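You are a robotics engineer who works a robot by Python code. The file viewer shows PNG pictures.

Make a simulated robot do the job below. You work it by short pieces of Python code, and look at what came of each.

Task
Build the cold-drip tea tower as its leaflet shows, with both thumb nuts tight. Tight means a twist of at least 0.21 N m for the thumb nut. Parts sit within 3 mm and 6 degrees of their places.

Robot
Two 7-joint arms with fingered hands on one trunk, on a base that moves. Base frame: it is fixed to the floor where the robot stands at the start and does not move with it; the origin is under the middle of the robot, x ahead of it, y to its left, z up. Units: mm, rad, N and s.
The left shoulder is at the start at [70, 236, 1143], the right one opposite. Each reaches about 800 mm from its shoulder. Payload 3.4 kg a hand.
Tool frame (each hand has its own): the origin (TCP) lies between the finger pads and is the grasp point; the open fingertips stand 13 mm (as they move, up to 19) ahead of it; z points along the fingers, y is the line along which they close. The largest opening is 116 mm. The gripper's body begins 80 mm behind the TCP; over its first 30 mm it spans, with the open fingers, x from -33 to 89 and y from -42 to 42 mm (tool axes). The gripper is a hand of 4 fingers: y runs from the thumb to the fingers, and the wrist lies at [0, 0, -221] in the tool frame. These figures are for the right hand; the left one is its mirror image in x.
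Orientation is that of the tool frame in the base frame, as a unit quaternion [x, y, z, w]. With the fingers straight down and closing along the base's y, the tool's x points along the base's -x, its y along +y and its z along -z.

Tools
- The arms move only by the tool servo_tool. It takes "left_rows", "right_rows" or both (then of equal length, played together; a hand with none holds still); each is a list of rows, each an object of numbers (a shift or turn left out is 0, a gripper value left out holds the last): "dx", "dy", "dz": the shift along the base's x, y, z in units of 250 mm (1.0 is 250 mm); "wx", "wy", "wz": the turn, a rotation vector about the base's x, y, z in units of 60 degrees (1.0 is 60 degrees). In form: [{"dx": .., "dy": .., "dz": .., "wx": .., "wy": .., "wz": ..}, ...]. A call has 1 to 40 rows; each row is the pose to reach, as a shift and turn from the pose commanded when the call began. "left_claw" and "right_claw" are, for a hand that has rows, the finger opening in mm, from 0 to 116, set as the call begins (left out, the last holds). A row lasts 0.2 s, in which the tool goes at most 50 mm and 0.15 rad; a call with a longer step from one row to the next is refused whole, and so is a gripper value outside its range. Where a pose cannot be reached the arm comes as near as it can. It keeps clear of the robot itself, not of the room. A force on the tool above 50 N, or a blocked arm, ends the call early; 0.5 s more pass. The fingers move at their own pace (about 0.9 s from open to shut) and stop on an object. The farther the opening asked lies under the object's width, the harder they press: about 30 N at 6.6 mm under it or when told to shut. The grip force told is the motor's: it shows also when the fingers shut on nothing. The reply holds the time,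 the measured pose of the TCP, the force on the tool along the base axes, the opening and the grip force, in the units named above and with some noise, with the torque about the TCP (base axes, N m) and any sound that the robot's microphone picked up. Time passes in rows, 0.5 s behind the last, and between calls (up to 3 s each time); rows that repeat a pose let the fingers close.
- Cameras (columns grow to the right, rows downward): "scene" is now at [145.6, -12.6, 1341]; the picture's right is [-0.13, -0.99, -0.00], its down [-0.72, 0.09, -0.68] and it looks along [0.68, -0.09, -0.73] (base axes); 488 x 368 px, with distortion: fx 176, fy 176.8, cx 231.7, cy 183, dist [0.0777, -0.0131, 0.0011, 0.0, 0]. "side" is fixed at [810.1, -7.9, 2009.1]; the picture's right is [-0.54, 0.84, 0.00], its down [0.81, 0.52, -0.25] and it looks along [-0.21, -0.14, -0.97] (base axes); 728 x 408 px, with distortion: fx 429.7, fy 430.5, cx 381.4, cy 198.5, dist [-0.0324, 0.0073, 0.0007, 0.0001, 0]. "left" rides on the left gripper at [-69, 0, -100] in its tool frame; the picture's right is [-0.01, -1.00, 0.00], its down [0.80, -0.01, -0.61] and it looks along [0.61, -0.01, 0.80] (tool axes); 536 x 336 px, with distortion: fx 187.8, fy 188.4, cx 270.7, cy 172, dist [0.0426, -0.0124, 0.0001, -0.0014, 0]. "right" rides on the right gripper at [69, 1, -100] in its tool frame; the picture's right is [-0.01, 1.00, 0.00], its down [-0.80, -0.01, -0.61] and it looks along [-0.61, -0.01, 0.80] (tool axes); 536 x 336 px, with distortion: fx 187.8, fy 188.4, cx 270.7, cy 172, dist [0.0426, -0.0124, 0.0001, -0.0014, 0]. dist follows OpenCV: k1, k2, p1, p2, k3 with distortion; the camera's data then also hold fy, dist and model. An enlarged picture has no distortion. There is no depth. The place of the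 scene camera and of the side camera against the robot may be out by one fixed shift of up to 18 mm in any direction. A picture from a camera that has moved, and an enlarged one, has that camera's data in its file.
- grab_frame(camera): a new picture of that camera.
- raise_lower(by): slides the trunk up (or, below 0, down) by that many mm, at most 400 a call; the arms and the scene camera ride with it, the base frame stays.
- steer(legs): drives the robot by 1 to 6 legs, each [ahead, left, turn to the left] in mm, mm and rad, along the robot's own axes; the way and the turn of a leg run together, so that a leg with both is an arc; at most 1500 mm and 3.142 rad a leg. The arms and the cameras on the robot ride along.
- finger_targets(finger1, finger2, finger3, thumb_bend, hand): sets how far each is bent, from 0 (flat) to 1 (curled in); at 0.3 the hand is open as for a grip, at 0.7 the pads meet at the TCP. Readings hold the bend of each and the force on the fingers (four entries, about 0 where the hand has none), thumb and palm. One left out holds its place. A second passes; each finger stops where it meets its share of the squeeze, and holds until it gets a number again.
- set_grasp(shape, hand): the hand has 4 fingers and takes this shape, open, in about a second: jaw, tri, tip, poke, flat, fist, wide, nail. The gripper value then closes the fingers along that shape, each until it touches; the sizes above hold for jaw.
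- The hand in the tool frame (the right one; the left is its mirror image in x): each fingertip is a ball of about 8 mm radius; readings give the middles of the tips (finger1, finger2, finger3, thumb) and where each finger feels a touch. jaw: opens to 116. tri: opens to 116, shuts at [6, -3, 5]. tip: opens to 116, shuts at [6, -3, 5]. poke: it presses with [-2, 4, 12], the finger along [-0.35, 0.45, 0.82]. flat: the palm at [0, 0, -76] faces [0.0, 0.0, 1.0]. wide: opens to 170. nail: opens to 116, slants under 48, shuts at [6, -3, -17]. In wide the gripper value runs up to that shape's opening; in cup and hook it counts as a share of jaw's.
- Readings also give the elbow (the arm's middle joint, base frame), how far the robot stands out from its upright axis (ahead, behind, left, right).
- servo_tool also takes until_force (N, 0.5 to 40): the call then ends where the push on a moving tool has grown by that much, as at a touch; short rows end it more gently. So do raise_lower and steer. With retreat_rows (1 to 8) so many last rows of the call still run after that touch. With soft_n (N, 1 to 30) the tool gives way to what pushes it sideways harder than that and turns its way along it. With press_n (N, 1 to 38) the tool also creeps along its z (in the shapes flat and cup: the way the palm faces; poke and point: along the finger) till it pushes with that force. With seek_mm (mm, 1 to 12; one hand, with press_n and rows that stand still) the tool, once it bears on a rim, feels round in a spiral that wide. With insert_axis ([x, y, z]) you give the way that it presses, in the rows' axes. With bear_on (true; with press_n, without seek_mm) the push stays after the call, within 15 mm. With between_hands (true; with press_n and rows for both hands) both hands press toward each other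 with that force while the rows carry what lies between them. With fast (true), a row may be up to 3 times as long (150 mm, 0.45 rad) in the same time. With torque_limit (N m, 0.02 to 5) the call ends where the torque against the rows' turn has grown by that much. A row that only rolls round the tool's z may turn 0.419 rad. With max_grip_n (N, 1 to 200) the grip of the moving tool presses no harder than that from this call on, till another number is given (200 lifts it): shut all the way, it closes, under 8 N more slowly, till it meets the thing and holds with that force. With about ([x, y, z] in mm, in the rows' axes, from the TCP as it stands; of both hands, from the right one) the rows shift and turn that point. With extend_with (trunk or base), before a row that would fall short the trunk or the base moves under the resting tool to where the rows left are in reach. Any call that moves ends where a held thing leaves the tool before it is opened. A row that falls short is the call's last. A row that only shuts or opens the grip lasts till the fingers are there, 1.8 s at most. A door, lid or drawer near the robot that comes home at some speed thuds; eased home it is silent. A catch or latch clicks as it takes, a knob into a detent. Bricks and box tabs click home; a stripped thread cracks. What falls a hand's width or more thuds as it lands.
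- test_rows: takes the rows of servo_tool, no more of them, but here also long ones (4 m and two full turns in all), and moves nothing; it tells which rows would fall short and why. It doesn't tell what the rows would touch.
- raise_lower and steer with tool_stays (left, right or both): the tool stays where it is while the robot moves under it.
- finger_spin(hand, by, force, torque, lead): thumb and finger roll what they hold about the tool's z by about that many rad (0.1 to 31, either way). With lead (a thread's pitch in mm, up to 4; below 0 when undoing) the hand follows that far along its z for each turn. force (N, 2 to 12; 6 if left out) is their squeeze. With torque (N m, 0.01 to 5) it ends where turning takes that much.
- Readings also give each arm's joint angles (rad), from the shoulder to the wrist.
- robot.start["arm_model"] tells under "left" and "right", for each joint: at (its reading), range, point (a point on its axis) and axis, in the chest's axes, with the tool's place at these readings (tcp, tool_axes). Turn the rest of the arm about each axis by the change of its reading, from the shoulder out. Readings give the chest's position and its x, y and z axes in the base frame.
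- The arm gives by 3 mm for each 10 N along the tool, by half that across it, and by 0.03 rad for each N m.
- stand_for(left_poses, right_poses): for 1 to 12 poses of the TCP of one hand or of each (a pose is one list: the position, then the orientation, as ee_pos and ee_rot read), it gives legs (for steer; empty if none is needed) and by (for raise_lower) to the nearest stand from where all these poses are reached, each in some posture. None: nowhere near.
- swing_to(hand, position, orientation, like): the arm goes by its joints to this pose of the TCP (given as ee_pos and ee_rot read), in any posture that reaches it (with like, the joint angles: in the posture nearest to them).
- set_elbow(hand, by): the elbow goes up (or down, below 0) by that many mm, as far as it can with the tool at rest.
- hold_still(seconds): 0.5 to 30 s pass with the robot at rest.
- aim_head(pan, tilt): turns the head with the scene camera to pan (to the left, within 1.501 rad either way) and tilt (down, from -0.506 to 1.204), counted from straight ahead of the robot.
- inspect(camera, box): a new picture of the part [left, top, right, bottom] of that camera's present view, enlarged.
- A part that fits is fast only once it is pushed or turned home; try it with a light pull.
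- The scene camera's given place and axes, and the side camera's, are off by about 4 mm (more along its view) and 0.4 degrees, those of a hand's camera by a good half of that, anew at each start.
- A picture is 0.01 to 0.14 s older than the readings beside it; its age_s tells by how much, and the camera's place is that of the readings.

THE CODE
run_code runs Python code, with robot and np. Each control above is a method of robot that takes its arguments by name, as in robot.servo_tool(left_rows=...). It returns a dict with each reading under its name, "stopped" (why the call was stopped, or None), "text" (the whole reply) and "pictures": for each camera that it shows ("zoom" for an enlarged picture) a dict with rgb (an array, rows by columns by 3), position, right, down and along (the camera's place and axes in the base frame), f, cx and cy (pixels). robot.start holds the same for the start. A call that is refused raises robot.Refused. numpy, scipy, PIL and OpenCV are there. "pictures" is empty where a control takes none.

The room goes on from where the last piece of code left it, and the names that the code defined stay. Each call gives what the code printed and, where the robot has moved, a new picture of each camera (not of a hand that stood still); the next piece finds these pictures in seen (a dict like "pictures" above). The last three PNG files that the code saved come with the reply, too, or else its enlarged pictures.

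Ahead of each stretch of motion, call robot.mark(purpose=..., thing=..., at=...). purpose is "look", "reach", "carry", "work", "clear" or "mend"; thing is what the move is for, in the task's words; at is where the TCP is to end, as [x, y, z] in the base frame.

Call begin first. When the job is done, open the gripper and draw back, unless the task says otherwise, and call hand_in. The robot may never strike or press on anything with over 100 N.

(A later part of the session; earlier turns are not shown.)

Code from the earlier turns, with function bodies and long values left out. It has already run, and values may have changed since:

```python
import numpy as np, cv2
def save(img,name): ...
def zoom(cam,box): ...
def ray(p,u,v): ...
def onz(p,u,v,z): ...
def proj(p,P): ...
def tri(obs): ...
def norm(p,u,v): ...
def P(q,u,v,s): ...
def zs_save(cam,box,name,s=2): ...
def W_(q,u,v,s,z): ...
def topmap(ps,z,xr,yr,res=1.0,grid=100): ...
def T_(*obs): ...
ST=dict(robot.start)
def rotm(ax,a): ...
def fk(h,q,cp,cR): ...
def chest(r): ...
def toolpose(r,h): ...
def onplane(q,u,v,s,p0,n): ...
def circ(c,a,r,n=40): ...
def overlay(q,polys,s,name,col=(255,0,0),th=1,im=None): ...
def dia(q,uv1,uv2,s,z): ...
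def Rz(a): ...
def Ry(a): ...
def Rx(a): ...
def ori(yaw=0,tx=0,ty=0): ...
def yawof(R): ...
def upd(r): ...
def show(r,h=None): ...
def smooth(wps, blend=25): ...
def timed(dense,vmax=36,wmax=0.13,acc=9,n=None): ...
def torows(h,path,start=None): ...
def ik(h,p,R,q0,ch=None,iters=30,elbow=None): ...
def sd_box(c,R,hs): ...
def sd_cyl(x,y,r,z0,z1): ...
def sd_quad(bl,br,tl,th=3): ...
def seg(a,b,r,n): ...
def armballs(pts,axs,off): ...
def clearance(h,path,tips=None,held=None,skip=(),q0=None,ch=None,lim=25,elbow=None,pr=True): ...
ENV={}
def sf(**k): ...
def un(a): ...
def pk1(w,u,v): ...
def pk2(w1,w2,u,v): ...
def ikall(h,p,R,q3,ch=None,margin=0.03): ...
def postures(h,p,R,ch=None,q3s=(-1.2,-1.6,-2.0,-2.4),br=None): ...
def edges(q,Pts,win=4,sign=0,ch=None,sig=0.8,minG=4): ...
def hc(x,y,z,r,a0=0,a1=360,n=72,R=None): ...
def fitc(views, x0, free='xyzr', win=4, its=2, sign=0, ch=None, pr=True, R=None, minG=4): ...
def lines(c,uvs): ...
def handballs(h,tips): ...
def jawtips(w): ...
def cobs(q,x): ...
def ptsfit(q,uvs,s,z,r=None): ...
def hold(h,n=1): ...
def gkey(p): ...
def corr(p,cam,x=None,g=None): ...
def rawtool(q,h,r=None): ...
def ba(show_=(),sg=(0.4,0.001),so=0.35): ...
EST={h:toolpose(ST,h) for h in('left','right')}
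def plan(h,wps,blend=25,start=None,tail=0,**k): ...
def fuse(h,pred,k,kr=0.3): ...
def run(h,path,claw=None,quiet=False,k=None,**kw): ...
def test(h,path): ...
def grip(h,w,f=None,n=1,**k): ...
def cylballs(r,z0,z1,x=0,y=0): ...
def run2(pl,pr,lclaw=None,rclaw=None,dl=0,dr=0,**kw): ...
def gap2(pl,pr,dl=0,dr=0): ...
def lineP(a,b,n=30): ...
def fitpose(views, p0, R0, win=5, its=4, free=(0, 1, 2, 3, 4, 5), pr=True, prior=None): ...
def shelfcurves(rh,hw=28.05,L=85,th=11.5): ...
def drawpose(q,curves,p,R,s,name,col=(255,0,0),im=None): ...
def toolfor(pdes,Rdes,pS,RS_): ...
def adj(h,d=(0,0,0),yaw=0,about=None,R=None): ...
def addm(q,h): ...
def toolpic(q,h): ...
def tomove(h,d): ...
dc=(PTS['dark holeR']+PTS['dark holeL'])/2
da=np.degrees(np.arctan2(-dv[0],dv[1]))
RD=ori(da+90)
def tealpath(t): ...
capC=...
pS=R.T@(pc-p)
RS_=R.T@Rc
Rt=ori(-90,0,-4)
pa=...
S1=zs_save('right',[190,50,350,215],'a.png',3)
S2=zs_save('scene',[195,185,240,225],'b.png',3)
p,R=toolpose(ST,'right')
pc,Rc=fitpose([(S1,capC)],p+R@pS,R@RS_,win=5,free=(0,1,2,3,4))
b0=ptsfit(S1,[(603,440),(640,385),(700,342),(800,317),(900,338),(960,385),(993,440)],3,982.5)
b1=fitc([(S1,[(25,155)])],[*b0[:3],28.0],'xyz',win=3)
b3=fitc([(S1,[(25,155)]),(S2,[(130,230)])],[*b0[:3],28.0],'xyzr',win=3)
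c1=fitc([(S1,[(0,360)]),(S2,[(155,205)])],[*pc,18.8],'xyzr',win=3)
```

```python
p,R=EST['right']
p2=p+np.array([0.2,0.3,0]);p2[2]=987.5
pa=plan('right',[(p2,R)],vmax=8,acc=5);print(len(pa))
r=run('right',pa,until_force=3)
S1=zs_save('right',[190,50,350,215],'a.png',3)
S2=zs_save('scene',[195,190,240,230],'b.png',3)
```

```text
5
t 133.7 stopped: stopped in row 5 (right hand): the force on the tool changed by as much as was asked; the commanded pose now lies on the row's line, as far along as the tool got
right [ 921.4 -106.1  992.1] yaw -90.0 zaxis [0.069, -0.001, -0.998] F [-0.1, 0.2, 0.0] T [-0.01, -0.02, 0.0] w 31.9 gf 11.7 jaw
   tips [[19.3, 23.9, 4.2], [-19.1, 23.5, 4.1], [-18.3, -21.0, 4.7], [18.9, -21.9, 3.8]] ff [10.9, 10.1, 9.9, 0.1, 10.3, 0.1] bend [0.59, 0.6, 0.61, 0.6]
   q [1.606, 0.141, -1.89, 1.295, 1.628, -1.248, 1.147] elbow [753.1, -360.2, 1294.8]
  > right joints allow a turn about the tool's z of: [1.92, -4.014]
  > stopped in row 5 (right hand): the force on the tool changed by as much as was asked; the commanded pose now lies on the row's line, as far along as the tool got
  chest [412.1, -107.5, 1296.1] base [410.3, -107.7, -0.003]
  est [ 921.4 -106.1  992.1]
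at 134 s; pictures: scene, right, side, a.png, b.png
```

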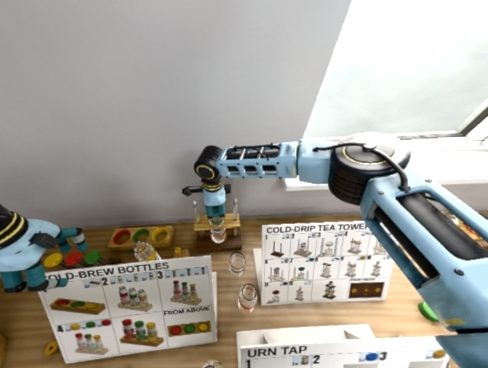

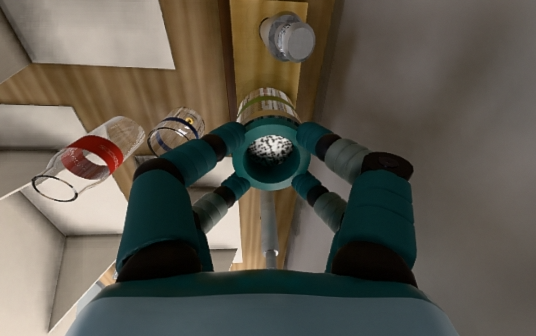

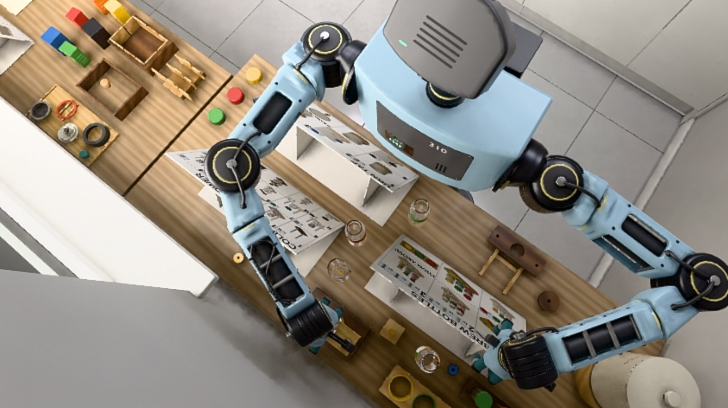

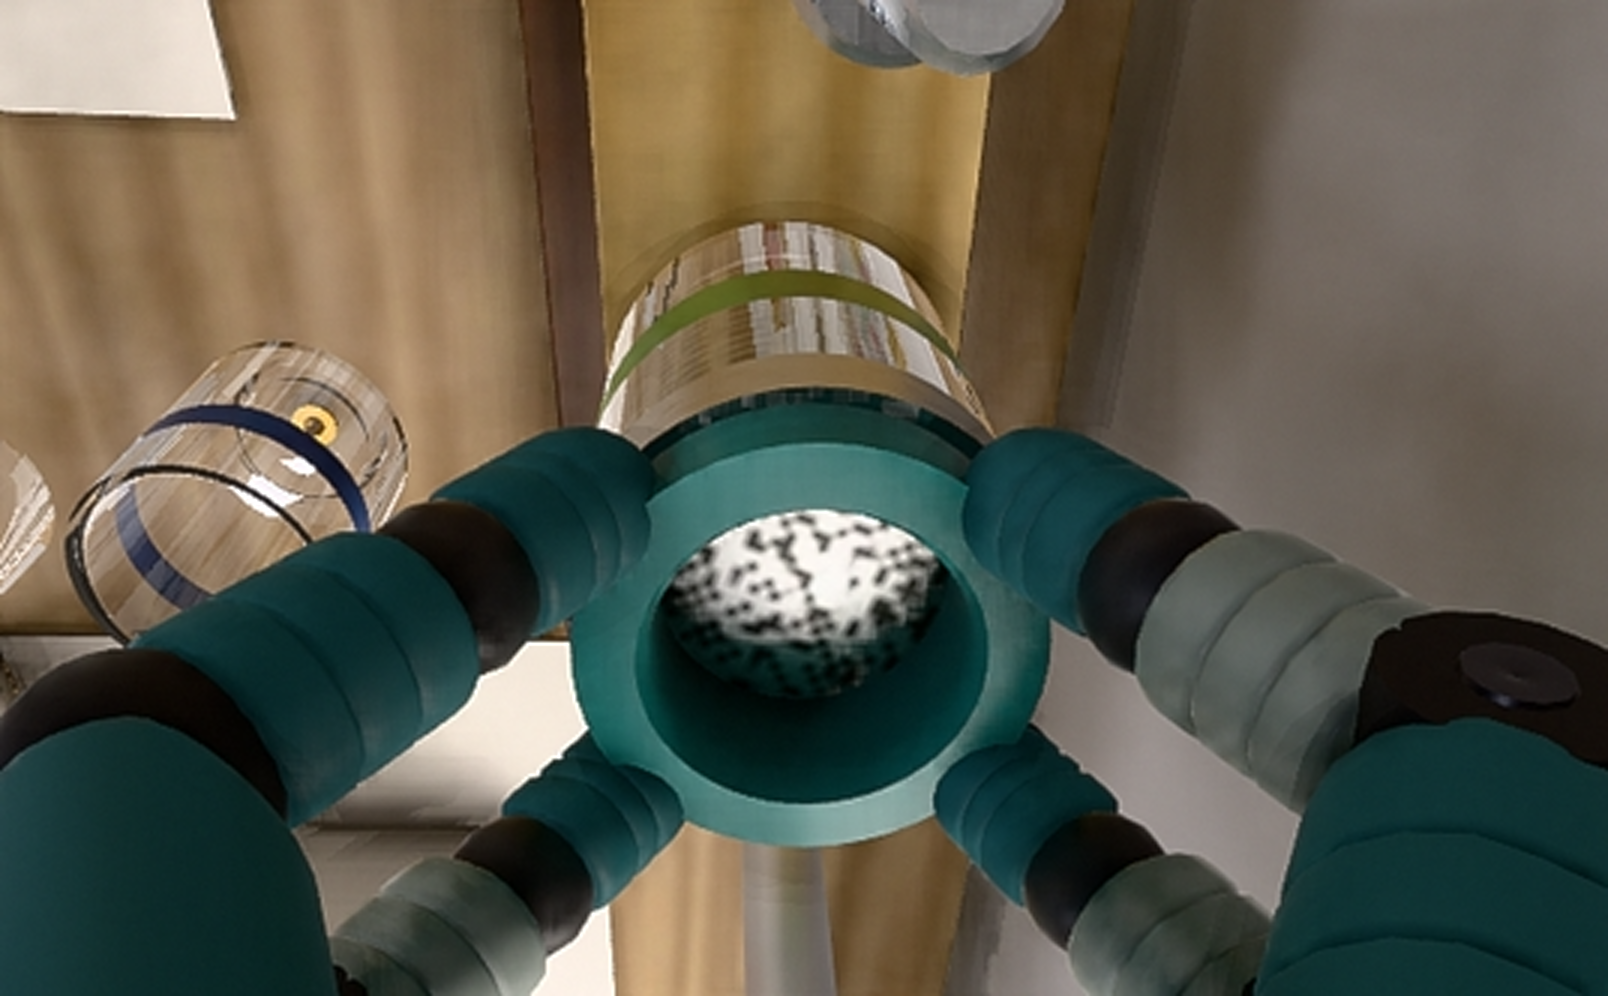

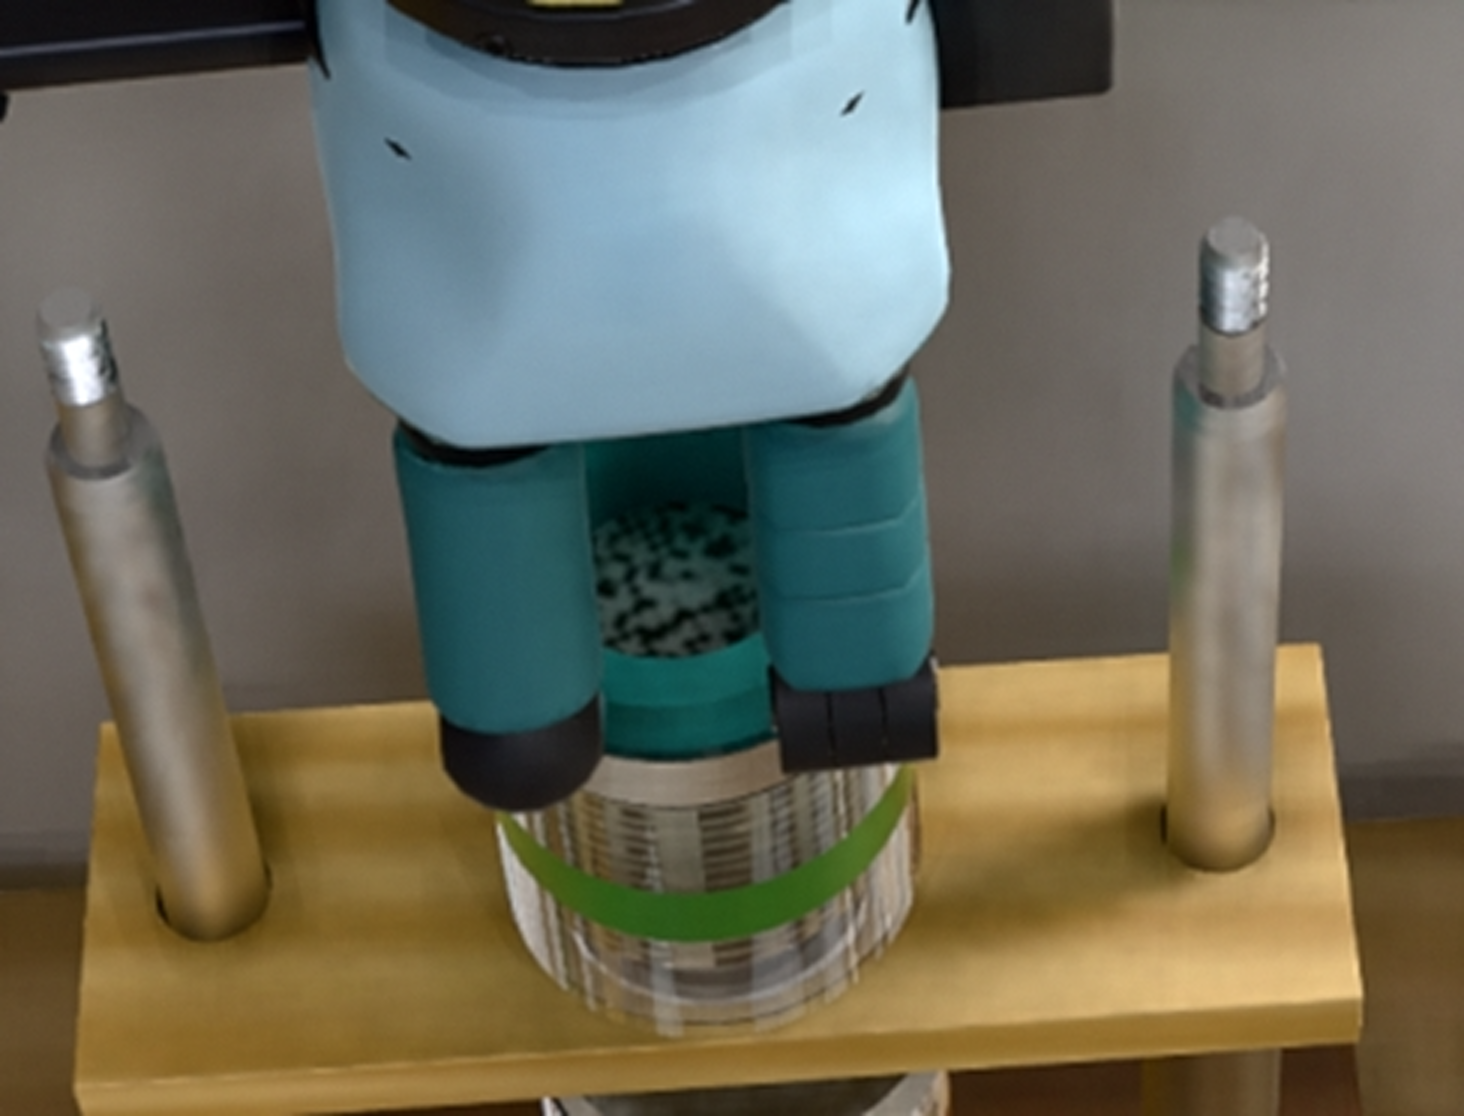

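```python
robot.mark(purpose='clear',thing='teal cap',at=[908.,-290.,1090.])
r=grip('right',52)
p,R=EST['right']
ENV['green']=sd_cyl(924.,-107.7,28.5,914,992)
pa=plan('right',[(p-R[:,2]*95,R,30),(np.array([908,-290,1090.]),ori(-90,0,-2))],vmax=40)
Q,_=clearance('right',pa,tips=jawtips(52))
r=run('right',pa)
S2=zs_save('scene',[195,190,240,230],'b.png',3)
S4=zs_save('side',[295,300,355,350],'c.png',2)
c1=fitc([(S2,[(0,360)]),(S4,[(0,360)])],[923.5,-107.7,992,18.8],'xyzr',win=5)
```

```text
t 134.8 stopped: None
right [ 922.7 -107.3  991.1] yaw -90.1 zaxis [0.068, -0.0, -0.998] F [0.1, 0.1, 0.2] T [0.02, 0.02, 0.01] w 52.8 gf 0.2 jaw
   tips [[18.9, 35.8, 4.0], [-19.7, 33.9, 4.0], [-19.0, -32.9, 3.9], [17.9, -34.4, 4.3]] ff [0.1, 0.0, 0.1, 0.0, 0.0, 0.0] bend [0.52, 0.52, 0.53, 0.51]
   q [1.606, 0.143, -1.89, 1.3, 1.625, -1.246, 1.148] elbow [753.1, -358.0, 1297.7]
  > right joints allow a turn about the tool's z of: [1.92, -4.014]
  chest [411.8, -107.5, 1296.2] base [410.3, -107.7, -0.003]
rows 11 ik err 0.0 q end [1.82, 0.74, -1.84, 1.69, 1.71, -1.43, 0.91] elbow [ 691.3 -509.6 1343.8]
   [(0.6, 'fingers', 'green', 0)]
t 137.7 stopped: None
right [ 909.4 -292.4 1088.7] yaw -90.0 zaxis [0.037, 0.006, -0.999] F [0.8, -0.2, 0.6] T [-0.03, 0.05, 0.03] w 52.8 gf 0.1 jaw
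   tips [[18.9, 35.8, 4.0], [-19.7, 33.9, 4.0], [-18.9, -34.4, 4.0], [17.9, -34.4, 4.3]] ff [0.0, 0.1, 0.0, 0.0, 0.0, 0.0] bend [0.52, 0.52, 0.53, 0.51]
   q [1.834, 0.754, -1.85, 1.707, 1.721, -1.422, 0.913] elbow [689.4, -517.1, 1344.9]
  > right joints allow a turn about the tool's z of: [2.094, -3.84]
  chest [411.7, -108.9, 1294.9] base [410.3, -107.7, -0.003]
  est [ 908.2 -290.4 1089.8]
circle [923.57, -106.94, 992.13, 19.09] med res 0.15 n 165
at 138 s; pictures: scene, right, side, b.png, c.png
```

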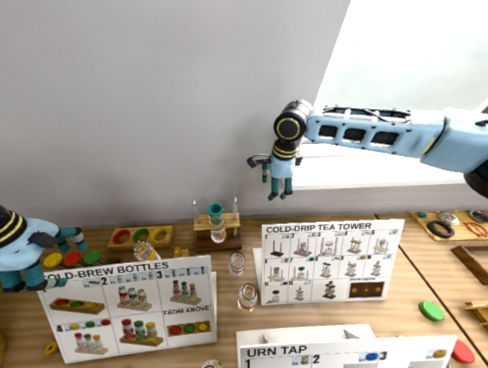

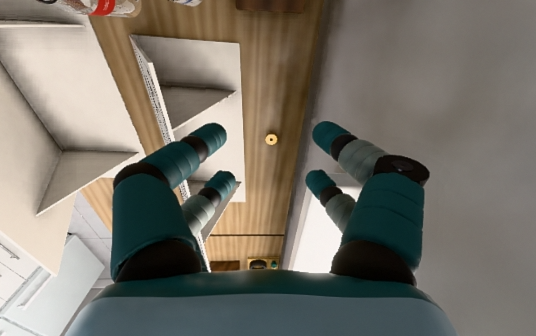

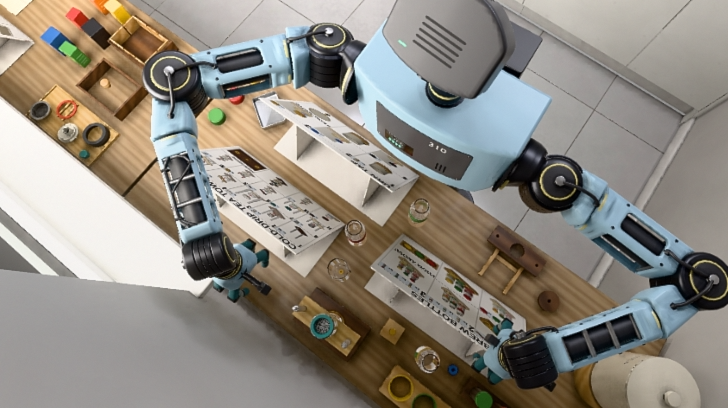

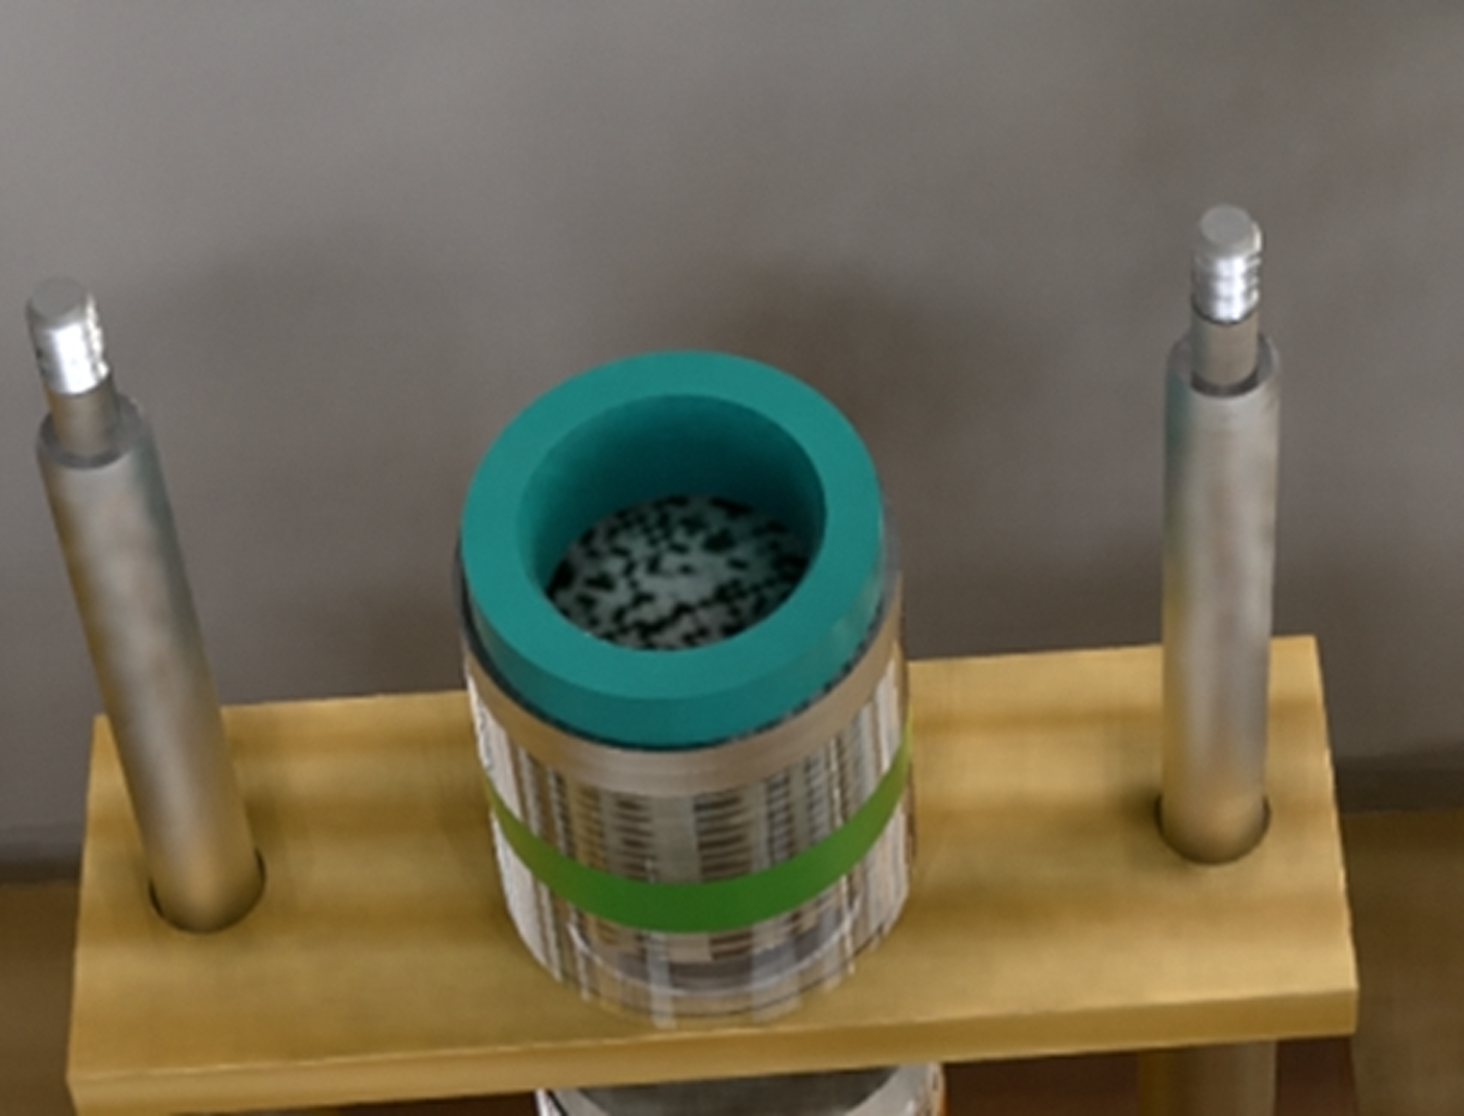

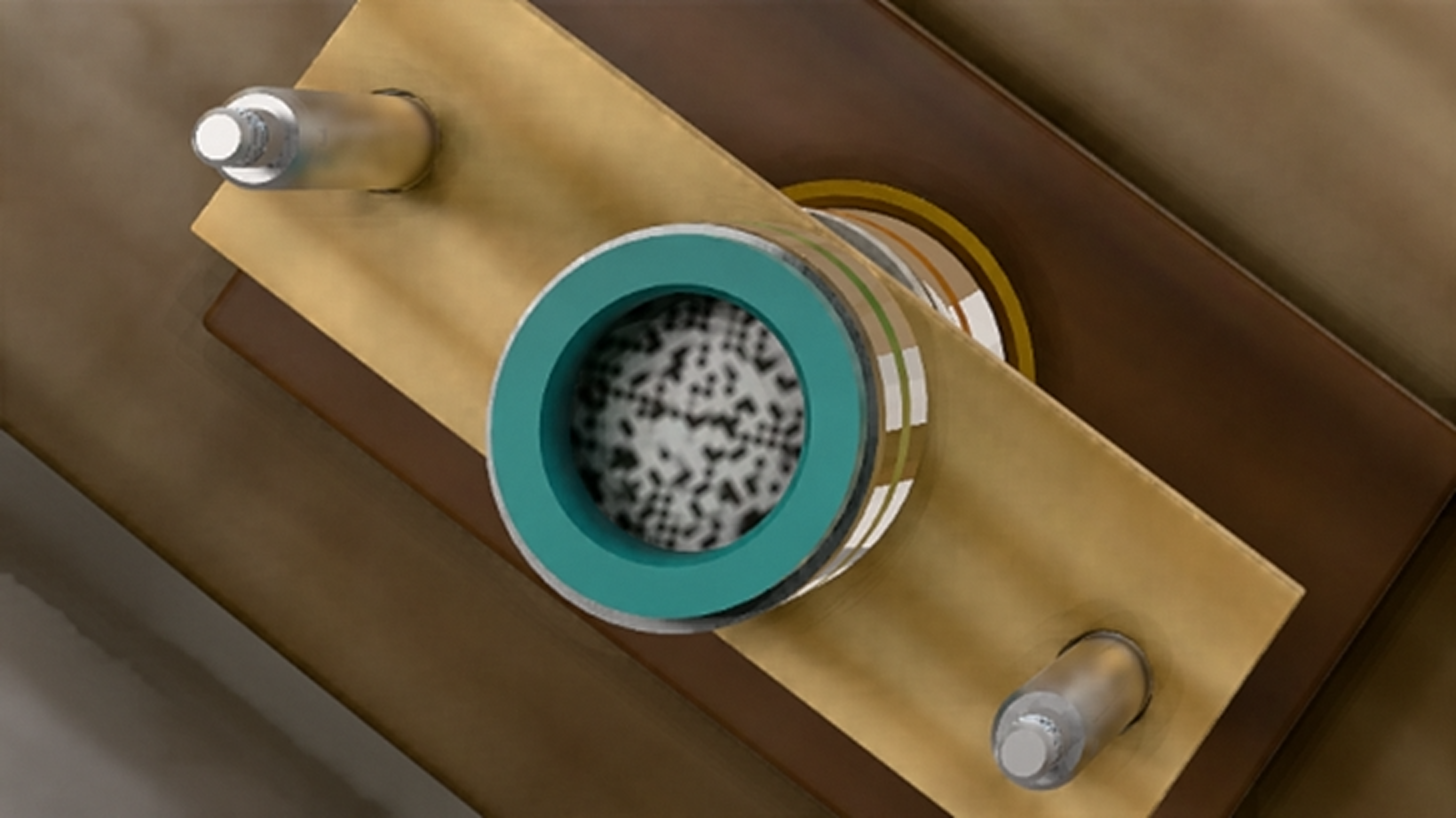

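```python
S5=zs_save('side',[465,215,575,315],'a.png',2)
print(dc,da)
Rd=Rz(da+90) if abs(da)>1 else Rz(np.degrees(da)+90)
pd_,Rd_=fitpose([(S5,shelfcurves(5.1))],[dc[0],dc[1],787],Rd,win=4,free=(0,1,5))
drawpose(S5,shelfcurves(5.1),pd_,Rd_,2,'a.png')
print(np.degrees(np.arctan2(Rd_[1,0],Rd_[0,0])))
cp,cR=chest(ST);ch=(cp-[290,0,0],cR)
p,R=EST['left'];print(p,toolpose(ST,'left')[0],ST['left_joint angles'])
pa=plan('left',[(np.array([pd_[0],pd_[1],787.5]),RD)],start=(p-[290,0,0],R))
Q,_=clearance('left',pa,tips=jawtips(72),ch=ch)
```

```text
[472.3 229.  787.4] -6.385747922616007
pose [471.87, 229.25, 787.0] rot deg [0.0, 0.0, 0.14] med px 0.23 n 304
83.75313561819333
[ 761.9  228.8 1084.8] [ 760.4  227.9 1084.7] [1.367, 1.587, -1.321, 2.278, -1.546, 1.602, 0.59]
rows 12 ik err 0.0 q end [0.9, 1.18, -1.72, 1.75, -2.05, 0.89, 0.66] elbow [ 290.8  369.1 1210.5]
   [(7.4, 'fingers', 'dark', 11), (9.7, 'fingers', 'table', 11)]
at 138 s; pictures: a.png
```

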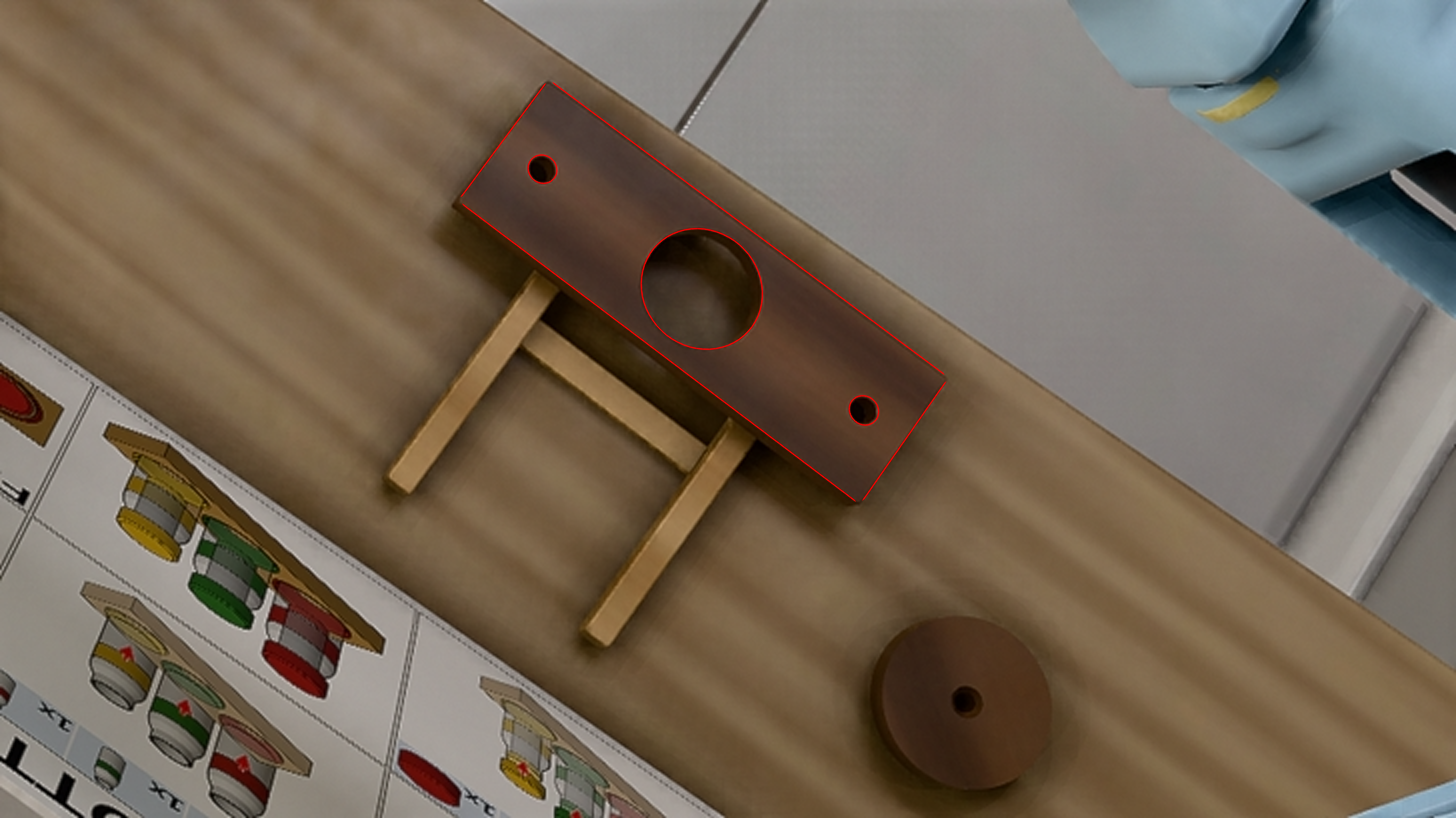

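```python
robot.mark(purpose='reach',thing='dark shelf',at=[472.,229.,787.5])
r=upd(robot.steer(legs=[[-290,0,0]]));show(r)
for h in('left','right'): EST[h]=toolpose(ST,h)
RD=ori(83.7)
pa=plan('left',[(np.array([471.9,229.2,835.]),RD)],vmax=40,tail=1)
Q,_=clearance('left',pa,tips=jawtips(76));print(test('left',pa))
```

```text
t 140.2 stopped: None
left [ 463.2  230.7 1085.8] yaw 83.8 zaxis [0.006, 0.003, -1.0] F [0.4, -0.3, -0.5] T [0.01, 0.05, 0.02] w 54.5 gf 0.0 jaw
   tips [[-19.4, 36.5, 5.1], [18.2, 35.1, 5.4], [19.3, -35.5, 5.3], [-18.6, -34.9, 5.3]] ff [0.0, 0.1, 0.0, 0.0, 0.0, 0.0] bend [0.51, 0.51, 0.51, 0.51]
   q [1.367, 1.587, -1.321, 2.278, -1.546, 1.6, 0.59] elbow [209.2, 399.7, 1295.2]
right [ 611.6 -289.6 1091.1] yaw -89.8 zaxis [0.037, 0.003, -0.999] F [-0.2, 0.3, 0.3] T [0.03, 0.0, 0.01] w 52.8 gf 0.1 jaw
   tips [[18.9, 35.8, 4.0], [-19.7, 33.9, 4.0], [-18.9, -34.4, 4.0], [17.9, -34.4, 4.3]] ff [0.0, 0.0, 0.0, 0.0, 0.0, 0.0] bend [0.52, 0.52, 0.53, 0.51]
   q [1.833, 0.754, -1.85, 1.709, 1.719, -1.424, 0.913] elbow [393.7, -508.7, 1342.5]
  chest [114.8, -106.7, 1295.5] base [111.6, -107.9, -0.004]
rows 12 ik err 0.0 q end [0.97, 1.26, -1.68, 1.88, -2.0, 1.0, 0.65] elbow [ 273.1  381.3 1230.6]
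   []
every row is in reach
at 140 s; pictures: scene, right, left, side
```

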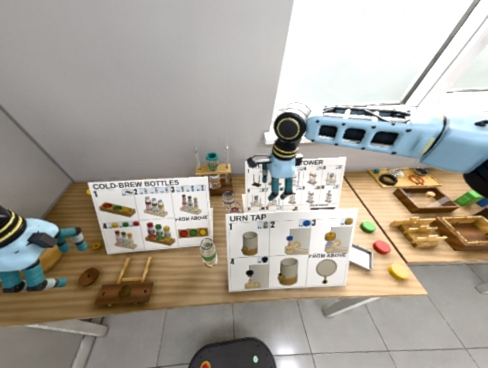

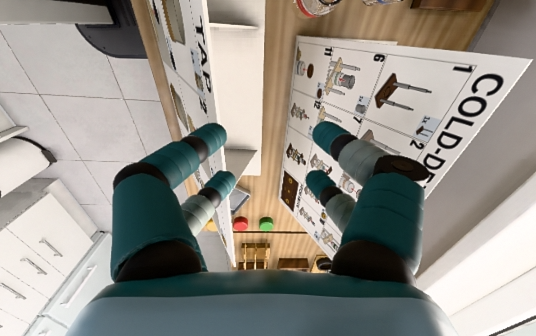

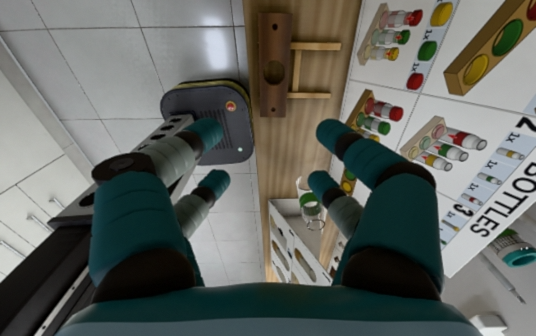

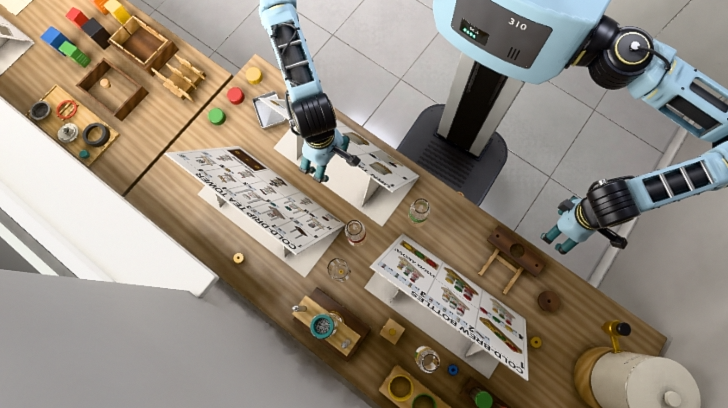

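```python
r=run('left',pa,claw=76)
S1=zs_save('left',[170,0,370,215],'a.png',3)
pd2,Rd2=fitpose([(S1,shelfcurves(5.1))],pd_,Rd_,win=6,free=(0,1,2,5))
drawpose(S1,shelfcurves(5.1),pd2,Rd2,3,'a.png')
print(np.degrees(np.arctan2(Rd2[1,0],Rd2[0,0])))
```

```text
t 143.6 stopped: None
left [475.1 231.7 833.3] yaw 83.8 zaxis [-0.005, 0.003, -1.0] F [0.2, 0.3, -0.2] T [-0.01, 0.01, -0.02] w 75.7 gf 0.1 jaw
   tips [[-19.0, 46.8, 5.1], [19.1, 46.3, 4.6], [18.9, -46.1, 5.2], [-18.4, -45.3, 5.4]] ff [0.1, 0.0, 0.1, 0.0, 0.1, 0.1] bend [0.44, 0.44, 0.44, 0.44]
   q [0.983, 1.272, -1.688, 1.881, -1.995, 1.0, 0.646] elbow [274.4, 379.2, 1229.9]
  > left joints allow a turn about the tool's z of: [3.665, -2.269]
  chest [116.5, -107.4, 1294.8] base [111.6, -107.9, -0.004]
  est [473.5 230.4 834.1]
pose [473.53, 228.97, 785.96] rot deg [0.0, 0.0, -0.31] med px 0.45 n 270
83.44685069286669
at 144 s; pictures: scene, left, side, a.png
```

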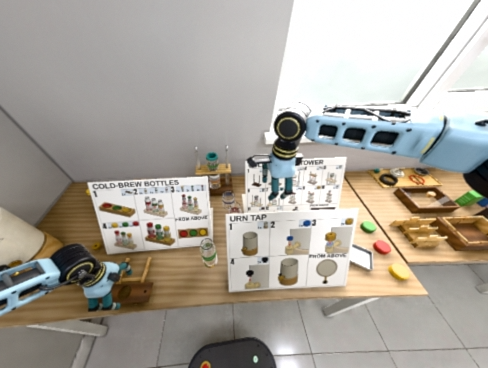

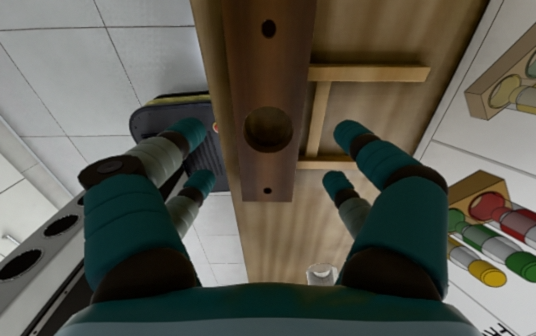

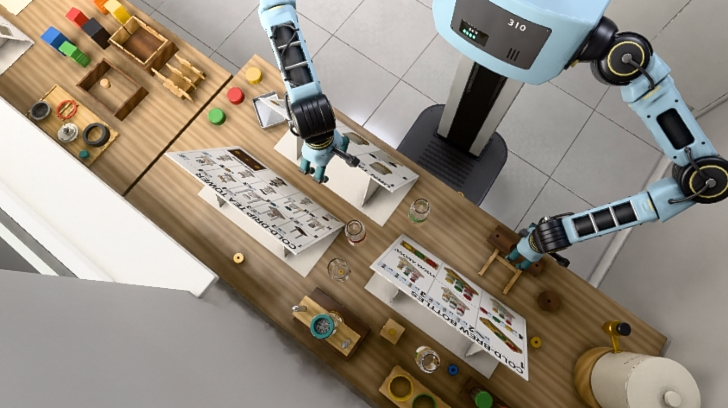

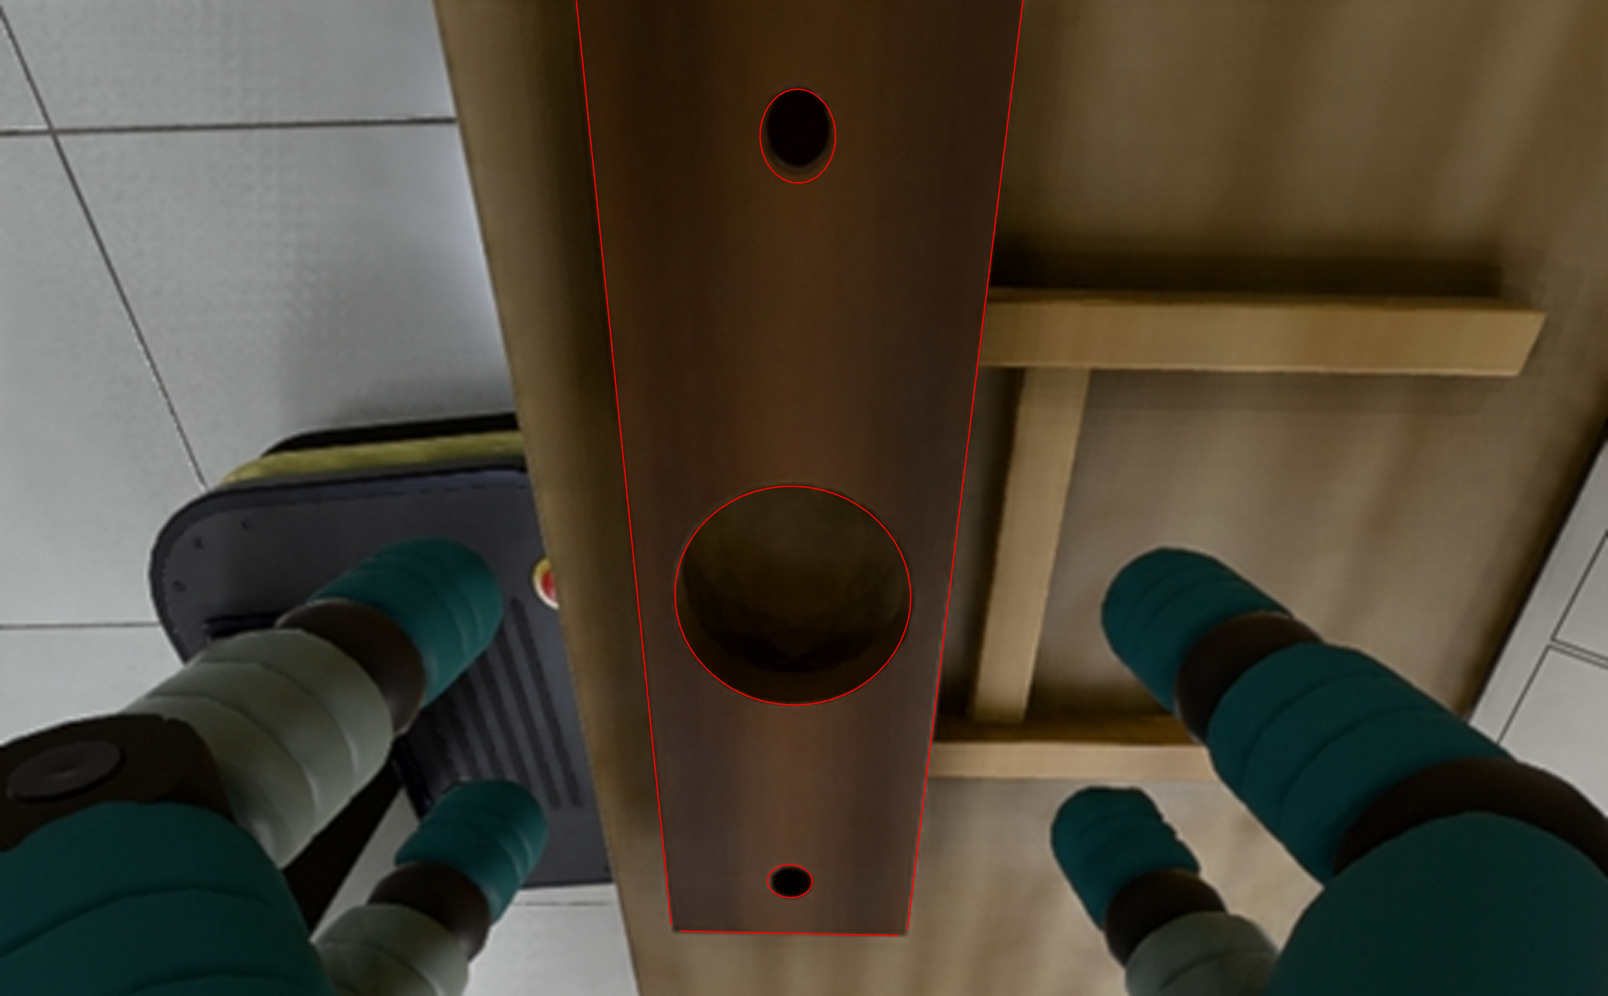

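```python
p,R=toolpose(ST,'left');d=pd2-p+[0,0,0.7];print(d)
pe,Re=EST['left']
pa=plan('left',[(pe+d,ori(83.5))],vmax=22,tail=1)
r=run('left',pa,until_force=5)
S1=zs_save('left',[170,0,370,215],'a.png',3)
pd3,Rd3=fitpose([(S1,shelfcurves(5.1))],pd2,Rd2,win=6,free=(0,1,2,5))
p,R=toolpose(ST,'left');print(R.T@(pd3-p))
```

```text
[ -1.6  -2.7 -46.6]
t 145.9 stopped: None
left [472.5 227.9 787.1] yaw 83.4 zaxis [0.0, 0.0, -1.0] F [0.5, -0.2, -0.4] T [-0.01, 0.0, -0.02] w 75.7 gf 0.1 jaw
   tips [[-19.0, 46.8, 5.1], [19.1, 46.3, 4.6], [18.9, -46.1, 5.2], [-18.4, -45.3, 5.4]] ff [0.0, 0.0, 0.0, 0.0, 0.0, 0.1] bend [0.44, 0.44, 0.44, 0.44]
   q [0.902, 1.173, -1.712, 1.751, -2.046, 0.899, 0.656] elbow [287.8, 366.7, 1208.6]
  > left joints allow a turn about the tool's z of: [3.665, -2.443]
  chest [116.7, -107.4, 1294.8] base [111.6, -107.9, -0.004]
  est [472.2 227.8 787.3]
pose [473.13, 228.63, 785.6] rot deg [0.0, 0.0, 0.38] med px 0.39 n 179
[-0.8 -0.5  1.5]
at 146 s; pictures: scene, left, side, a.png
```

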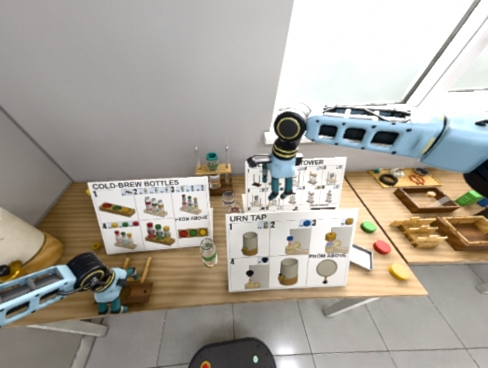

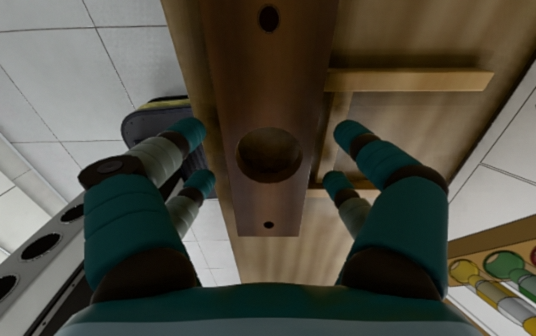

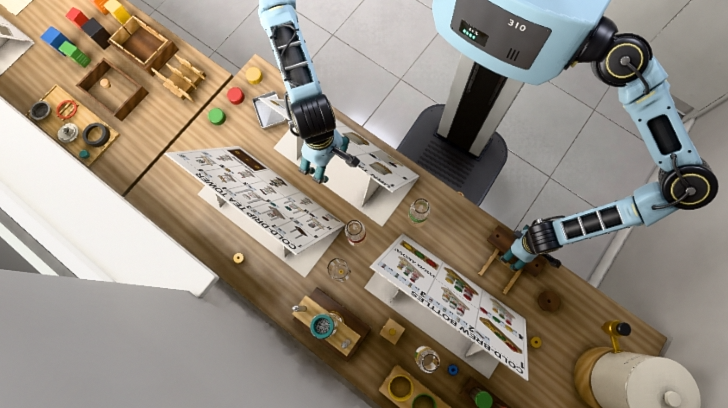

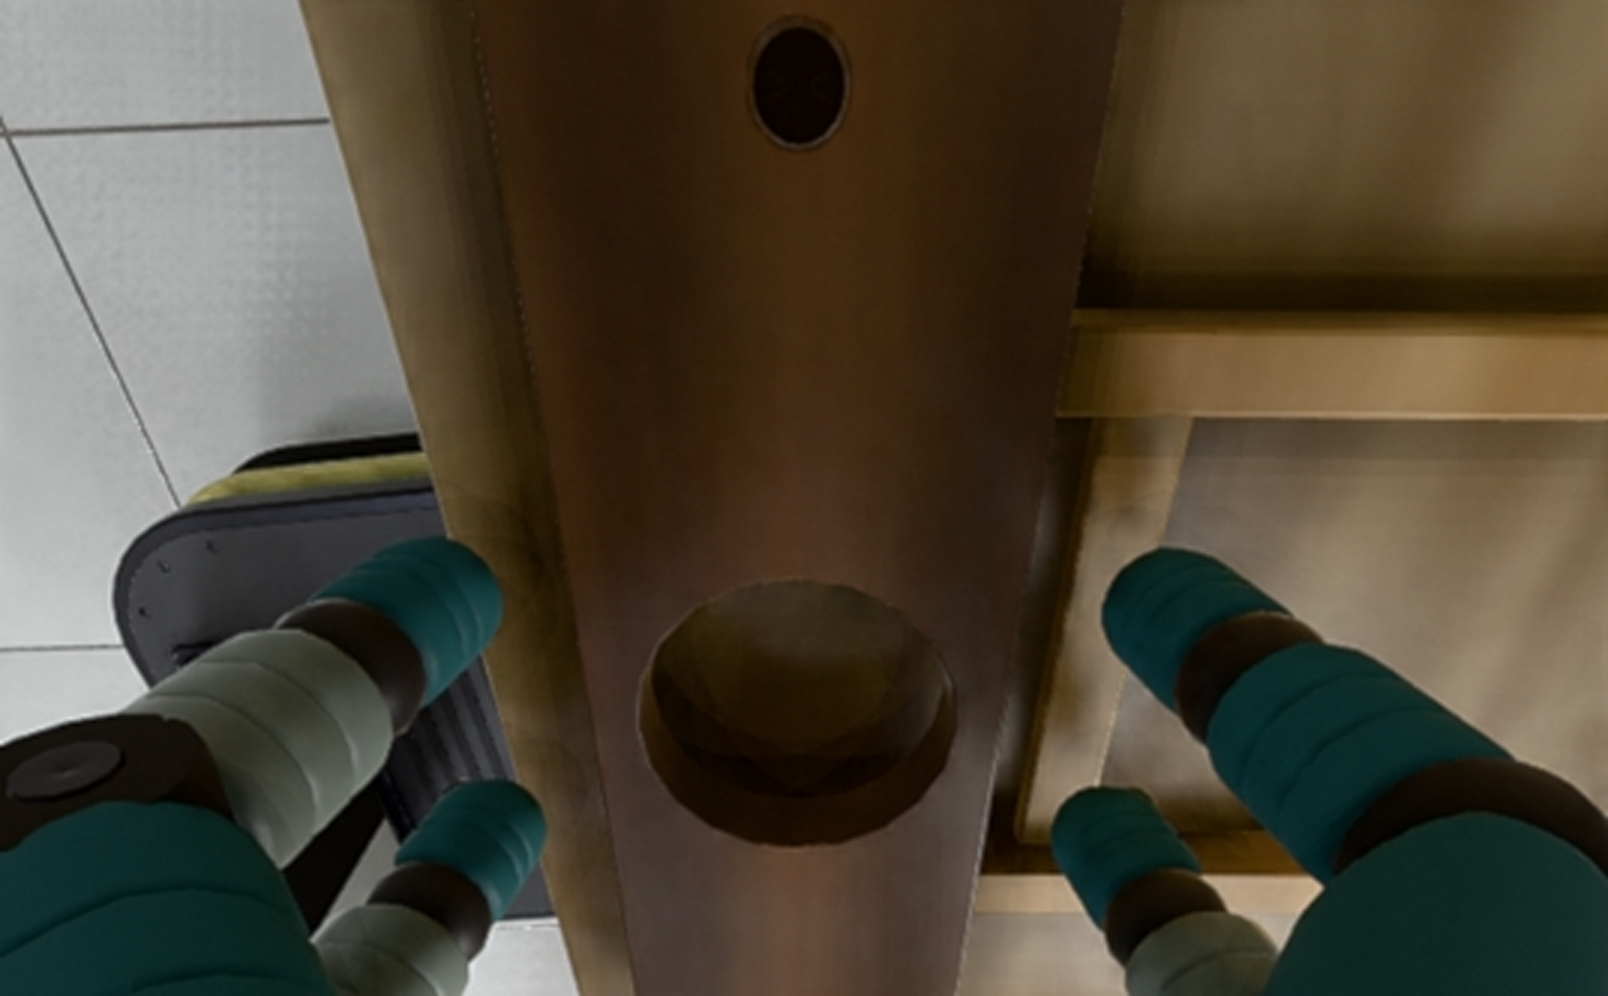

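```python
p,R=EST['left']
r=run('left',[(p+[0.4,0.3,-1.0],R)]*6,claw=0,max_grip_n=15)
S1=zs_save('left',[170,0,370,215],'a.png',3)
pd3,Rd3=fitpose([(S1,shelfcurves(5.1))],pd3,Rd3,win=6)
p,R=toolpose(ST,'left');pS=R.T@(pd3-p);RS_=R.T@Rd3;print(pS,RS_.round(3))
heldS=np.array([[x,y,z,4] for x in np.linspace(-81,81,12) for y in(-24,0,24) for z in(4,9)])
p,R=EST['left'];del ENV['dark']
pa=plan('left',[(p+[0,0,70],R,50),(np.array([575,70,1090.]),ori(87))],vmax=40)
Q,_=clearance('left',pa,held=heldS);print(test('left',pa));gap2(pa,[EST['right']])
```

```text
t 147.4 stopped: None
left [472.5 227.3 785.1] yaw 83.4 zaxis [0.0, 0.0, -1.0] F [-0.8, 0.2, -0.7] T [0.02, 0.02, -0.01] w 50.2 gf 14.9 jaw
   tips [[-19.6, 33.9, 4.7], [18.7, 34.4, 4.9], [18.6, -33.1, 3.8], [-19.2, -32.3, 3.6]] ff [12.3, 11.9, 11.4, 0.0, 12.6, 0.0] bend [0.52, 0.52, 0.53, 0.53]
   q [0.901, 1.169, -1.712, 1.745, -2.047, 0.895, 0.654] elbow [288.9, 370.5, 1210.4]
  > left joints allow a turn about the tool's z of: [3.665, -2.443]
  chest [116.6, -107.4, 1294.8] base [111.6, -107.9, -0.004]
  est [472.6 227.7 785.7]
pose [472.62, 227.31, 784.2] rot deg [0.61, -1.8, -0.07] med px 0.34 n 165
[-0.  -0.1  0.9] [[-1.  0.  0.]
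 [ 0.  1.  0.]
 [-0.  0. -1.]]
rows 14 ik err 0.0 q end [1.45, 0.83, -1.37, 1.84, -1.62, 1.7, 0.96] elbow [ 390.7  310.2 1274.9]
   [(14.1, 'fingers', 'table', 0), (14.3, 'held', 'table', 0)]
every row is in reach
gap between arms 212 at row 13
at 147 s; pictures: scene, left, side, a.png
```

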